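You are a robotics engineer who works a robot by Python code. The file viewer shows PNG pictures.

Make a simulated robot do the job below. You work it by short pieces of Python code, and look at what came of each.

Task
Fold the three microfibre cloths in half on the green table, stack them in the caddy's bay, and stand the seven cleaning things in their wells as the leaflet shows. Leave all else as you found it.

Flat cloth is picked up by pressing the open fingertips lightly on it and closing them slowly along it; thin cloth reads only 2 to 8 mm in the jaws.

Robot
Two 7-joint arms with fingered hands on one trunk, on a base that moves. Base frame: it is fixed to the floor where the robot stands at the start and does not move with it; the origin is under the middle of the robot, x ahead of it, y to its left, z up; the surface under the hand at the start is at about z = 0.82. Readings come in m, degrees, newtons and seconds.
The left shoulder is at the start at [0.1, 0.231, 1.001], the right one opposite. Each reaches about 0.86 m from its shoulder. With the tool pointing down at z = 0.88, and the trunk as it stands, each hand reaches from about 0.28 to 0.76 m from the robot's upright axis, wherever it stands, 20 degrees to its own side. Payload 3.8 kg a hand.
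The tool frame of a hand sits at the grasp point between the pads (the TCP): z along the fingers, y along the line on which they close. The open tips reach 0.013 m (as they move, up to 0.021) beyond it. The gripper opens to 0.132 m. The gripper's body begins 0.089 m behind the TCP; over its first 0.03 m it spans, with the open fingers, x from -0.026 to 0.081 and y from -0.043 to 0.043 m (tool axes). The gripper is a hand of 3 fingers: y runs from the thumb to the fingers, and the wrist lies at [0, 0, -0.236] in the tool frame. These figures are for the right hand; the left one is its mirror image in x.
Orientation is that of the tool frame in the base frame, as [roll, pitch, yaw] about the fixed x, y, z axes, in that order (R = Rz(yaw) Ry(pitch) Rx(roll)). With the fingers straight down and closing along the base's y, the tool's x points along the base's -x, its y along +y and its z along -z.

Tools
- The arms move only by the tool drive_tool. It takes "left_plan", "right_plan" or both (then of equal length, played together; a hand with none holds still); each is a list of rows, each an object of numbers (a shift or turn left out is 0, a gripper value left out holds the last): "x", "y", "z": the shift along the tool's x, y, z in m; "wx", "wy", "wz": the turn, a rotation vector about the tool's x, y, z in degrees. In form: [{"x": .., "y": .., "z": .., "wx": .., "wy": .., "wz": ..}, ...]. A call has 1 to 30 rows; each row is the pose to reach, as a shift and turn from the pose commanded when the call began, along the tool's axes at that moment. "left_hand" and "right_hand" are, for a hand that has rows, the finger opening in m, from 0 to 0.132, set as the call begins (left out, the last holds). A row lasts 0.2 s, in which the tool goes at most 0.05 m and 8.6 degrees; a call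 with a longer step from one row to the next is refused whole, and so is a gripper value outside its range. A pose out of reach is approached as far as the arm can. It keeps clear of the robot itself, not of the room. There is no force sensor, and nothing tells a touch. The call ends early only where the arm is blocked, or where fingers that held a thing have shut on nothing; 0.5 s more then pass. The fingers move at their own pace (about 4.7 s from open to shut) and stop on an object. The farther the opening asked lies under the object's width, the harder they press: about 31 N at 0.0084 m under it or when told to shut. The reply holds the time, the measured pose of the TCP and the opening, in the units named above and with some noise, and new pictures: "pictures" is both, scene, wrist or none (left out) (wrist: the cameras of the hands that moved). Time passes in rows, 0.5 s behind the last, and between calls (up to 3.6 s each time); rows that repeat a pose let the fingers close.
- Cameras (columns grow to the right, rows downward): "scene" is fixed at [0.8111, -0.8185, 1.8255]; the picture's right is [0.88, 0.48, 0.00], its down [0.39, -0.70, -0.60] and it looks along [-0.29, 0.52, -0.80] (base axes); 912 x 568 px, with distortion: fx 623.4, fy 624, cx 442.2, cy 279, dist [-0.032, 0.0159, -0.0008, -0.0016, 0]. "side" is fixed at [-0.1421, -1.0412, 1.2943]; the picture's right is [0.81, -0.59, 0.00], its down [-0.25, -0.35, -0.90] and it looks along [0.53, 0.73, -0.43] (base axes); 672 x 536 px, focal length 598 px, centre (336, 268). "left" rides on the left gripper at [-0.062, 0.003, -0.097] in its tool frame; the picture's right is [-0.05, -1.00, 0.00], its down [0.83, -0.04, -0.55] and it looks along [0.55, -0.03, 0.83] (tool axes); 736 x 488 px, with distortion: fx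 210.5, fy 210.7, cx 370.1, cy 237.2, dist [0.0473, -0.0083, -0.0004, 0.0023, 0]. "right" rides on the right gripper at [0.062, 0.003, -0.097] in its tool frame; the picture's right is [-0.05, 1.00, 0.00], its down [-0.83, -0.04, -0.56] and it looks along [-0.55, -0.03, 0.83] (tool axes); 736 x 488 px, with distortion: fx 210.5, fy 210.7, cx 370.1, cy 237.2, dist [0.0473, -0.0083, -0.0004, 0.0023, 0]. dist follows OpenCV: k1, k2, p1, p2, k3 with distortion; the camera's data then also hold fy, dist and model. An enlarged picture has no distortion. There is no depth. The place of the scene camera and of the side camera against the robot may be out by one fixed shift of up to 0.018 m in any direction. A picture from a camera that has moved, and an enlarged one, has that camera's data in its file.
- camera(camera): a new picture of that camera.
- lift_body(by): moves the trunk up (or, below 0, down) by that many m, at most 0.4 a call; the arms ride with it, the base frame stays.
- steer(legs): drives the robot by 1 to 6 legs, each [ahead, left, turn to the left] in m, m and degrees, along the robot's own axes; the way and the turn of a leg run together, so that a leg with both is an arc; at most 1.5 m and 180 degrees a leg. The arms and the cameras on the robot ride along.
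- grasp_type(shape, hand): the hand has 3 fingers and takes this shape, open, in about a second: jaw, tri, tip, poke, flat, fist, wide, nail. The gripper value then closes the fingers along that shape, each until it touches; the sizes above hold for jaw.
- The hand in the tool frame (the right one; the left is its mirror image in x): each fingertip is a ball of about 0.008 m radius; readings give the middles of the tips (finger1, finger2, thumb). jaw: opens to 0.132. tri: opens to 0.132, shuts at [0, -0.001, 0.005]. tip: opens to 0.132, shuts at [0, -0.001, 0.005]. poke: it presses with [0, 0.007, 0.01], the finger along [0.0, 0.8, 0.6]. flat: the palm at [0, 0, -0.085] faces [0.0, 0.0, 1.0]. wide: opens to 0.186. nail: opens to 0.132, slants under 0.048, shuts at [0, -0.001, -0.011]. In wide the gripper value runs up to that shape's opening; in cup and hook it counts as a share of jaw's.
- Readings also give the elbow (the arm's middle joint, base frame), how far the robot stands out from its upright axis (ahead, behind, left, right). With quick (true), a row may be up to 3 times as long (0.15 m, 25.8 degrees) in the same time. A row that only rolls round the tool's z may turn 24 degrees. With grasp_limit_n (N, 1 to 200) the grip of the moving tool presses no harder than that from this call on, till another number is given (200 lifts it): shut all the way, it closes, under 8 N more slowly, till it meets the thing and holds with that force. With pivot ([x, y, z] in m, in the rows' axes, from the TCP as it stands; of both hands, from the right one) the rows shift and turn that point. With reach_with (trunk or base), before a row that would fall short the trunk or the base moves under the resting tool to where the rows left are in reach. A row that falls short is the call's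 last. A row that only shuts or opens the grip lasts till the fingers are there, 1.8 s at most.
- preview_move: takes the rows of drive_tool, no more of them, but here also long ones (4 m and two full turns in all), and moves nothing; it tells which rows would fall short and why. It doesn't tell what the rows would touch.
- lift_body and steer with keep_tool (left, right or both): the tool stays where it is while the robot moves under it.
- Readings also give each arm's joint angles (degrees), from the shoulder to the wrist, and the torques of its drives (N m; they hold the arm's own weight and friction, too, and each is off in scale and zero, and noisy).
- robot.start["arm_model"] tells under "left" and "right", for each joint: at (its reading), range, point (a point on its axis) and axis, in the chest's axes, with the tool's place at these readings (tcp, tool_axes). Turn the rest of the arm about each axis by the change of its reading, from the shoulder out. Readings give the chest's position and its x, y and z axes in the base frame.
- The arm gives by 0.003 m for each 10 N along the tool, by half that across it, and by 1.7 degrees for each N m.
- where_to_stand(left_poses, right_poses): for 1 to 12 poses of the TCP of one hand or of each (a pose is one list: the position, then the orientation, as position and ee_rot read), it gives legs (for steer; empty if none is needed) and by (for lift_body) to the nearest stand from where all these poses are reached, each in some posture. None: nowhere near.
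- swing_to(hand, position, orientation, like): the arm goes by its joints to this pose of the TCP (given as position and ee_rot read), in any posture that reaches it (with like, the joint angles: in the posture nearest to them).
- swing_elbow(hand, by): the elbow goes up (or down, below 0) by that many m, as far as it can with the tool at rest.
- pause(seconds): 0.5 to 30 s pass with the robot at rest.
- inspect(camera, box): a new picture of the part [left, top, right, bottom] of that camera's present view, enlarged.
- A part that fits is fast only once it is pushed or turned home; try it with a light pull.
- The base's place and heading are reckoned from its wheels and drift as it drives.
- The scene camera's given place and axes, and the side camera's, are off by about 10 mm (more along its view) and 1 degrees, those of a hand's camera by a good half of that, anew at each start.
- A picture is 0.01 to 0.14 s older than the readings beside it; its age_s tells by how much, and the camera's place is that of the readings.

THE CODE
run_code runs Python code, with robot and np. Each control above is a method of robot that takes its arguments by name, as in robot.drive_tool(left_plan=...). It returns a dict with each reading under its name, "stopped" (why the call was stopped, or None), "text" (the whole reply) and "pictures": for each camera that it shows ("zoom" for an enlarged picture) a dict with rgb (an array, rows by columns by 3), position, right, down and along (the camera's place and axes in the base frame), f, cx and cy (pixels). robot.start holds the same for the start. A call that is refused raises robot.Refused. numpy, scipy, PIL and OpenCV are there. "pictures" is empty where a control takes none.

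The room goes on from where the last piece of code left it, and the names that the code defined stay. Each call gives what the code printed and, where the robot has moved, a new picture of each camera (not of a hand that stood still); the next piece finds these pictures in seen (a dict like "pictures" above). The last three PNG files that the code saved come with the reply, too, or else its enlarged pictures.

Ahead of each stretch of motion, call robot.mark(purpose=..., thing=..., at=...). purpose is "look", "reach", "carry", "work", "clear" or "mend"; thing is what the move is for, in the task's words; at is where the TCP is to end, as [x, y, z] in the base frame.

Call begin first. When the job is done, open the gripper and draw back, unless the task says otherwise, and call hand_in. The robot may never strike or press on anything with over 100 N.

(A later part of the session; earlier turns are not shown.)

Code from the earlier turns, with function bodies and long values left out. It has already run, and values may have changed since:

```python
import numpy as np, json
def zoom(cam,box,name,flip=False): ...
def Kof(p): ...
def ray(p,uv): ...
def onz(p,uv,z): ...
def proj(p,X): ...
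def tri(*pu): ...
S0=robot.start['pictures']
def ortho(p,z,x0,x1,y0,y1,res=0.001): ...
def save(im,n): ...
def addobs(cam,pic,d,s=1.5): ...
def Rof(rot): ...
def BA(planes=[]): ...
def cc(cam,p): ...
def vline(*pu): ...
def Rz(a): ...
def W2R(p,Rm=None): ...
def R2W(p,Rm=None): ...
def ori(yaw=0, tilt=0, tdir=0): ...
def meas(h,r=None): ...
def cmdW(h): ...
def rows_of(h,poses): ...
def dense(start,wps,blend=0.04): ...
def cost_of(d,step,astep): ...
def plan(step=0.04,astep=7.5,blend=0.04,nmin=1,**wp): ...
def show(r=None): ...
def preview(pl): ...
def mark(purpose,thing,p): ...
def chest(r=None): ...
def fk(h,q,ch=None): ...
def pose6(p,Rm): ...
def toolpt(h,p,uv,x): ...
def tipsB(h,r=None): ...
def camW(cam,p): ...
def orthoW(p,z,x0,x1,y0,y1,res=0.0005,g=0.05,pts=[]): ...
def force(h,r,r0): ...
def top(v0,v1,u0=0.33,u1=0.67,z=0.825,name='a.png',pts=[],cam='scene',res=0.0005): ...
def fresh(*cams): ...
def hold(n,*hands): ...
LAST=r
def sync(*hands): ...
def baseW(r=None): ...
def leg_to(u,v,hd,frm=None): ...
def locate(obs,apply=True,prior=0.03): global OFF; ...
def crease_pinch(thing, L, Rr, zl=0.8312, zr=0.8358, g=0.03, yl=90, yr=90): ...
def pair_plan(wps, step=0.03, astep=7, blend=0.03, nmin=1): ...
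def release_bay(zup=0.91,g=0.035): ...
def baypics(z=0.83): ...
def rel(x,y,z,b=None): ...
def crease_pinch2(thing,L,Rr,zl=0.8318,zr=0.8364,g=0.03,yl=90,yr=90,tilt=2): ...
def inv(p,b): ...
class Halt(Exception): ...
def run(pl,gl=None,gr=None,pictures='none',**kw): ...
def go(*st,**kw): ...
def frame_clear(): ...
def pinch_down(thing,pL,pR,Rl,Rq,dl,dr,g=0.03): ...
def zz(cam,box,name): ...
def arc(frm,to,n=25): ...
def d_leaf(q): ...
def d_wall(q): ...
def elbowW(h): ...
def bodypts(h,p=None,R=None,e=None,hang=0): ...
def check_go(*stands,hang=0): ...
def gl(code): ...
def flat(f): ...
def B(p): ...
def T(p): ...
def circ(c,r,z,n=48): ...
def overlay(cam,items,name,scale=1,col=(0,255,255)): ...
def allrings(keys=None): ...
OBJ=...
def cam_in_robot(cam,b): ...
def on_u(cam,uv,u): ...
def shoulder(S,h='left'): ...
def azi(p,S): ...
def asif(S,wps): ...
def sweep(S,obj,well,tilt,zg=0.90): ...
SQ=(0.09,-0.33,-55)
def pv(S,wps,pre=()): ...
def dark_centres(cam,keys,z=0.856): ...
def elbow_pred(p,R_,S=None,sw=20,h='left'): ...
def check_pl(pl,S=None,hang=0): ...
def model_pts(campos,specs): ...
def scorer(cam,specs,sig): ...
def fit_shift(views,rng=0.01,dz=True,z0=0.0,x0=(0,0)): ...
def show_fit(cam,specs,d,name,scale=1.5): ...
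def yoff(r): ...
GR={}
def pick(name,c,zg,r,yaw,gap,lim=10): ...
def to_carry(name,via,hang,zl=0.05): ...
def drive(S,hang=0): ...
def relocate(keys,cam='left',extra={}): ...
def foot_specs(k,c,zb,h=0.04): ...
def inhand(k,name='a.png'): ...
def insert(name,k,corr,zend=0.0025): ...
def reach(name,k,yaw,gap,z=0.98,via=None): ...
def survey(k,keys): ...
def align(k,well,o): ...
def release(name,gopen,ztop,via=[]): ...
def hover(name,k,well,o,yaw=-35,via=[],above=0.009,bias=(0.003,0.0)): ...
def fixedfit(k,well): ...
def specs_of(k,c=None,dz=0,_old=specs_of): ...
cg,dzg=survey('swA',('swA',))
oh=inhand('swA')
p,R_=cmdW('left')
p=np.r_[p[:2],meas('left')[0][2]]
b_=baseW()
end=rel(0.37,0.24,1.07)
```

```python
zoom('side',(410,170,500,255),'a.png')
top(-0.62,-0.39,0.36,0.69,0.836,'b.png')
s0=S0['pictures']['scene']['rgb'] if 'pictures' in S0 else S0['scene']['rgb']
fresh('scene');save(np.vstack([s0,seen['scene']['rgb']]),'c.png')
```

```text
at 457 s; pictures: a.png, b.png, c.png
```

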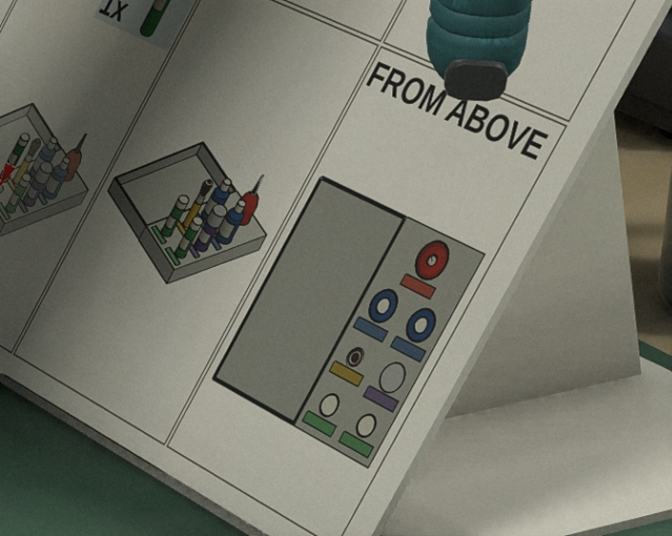

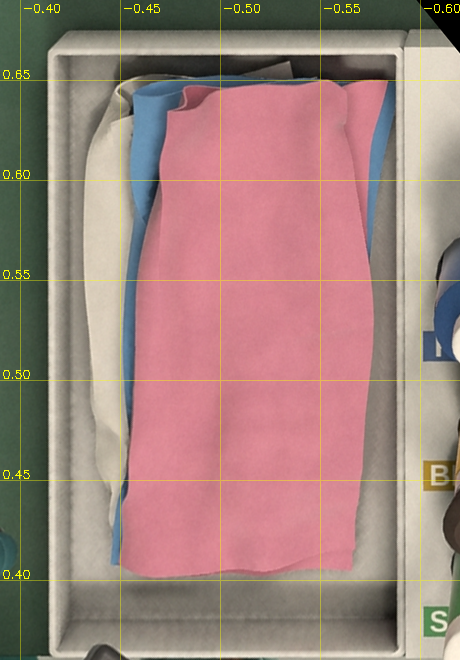

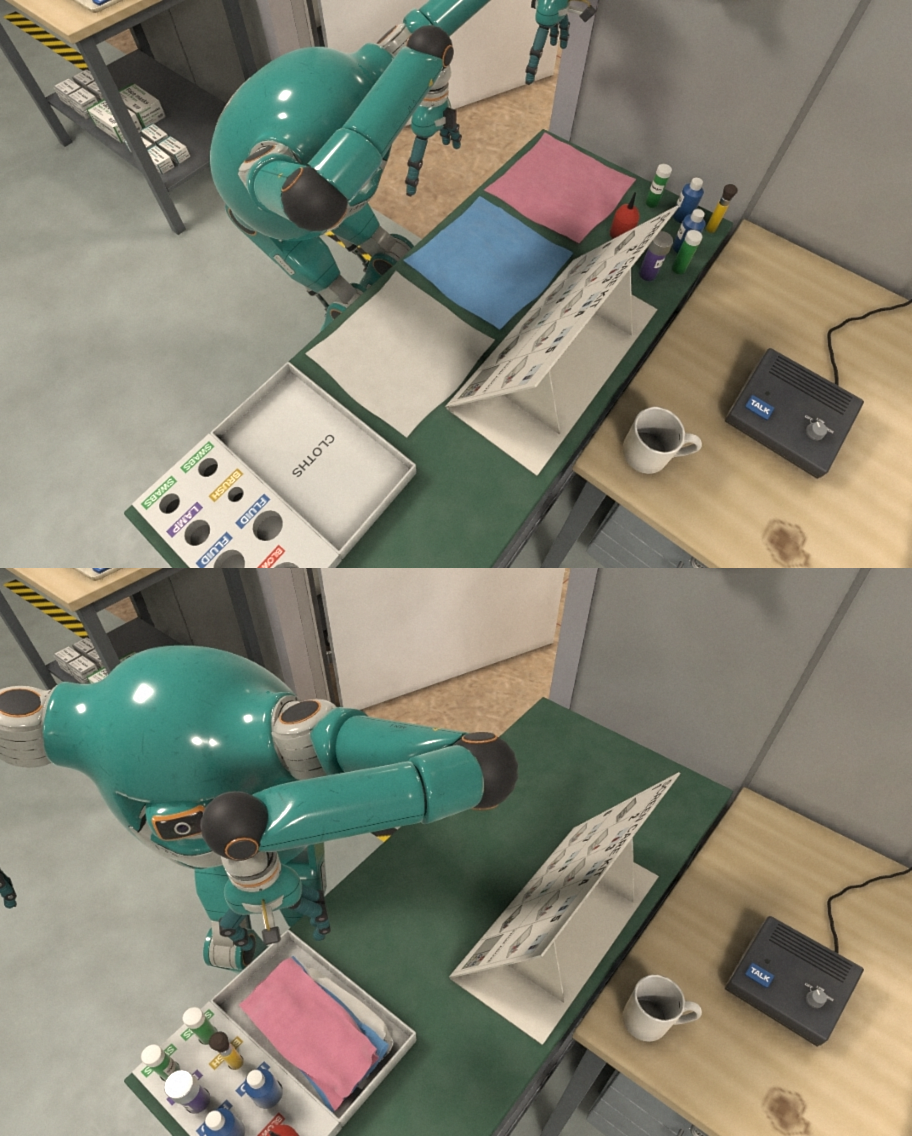

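Request:
hand_in()

```text
Handed in.
```

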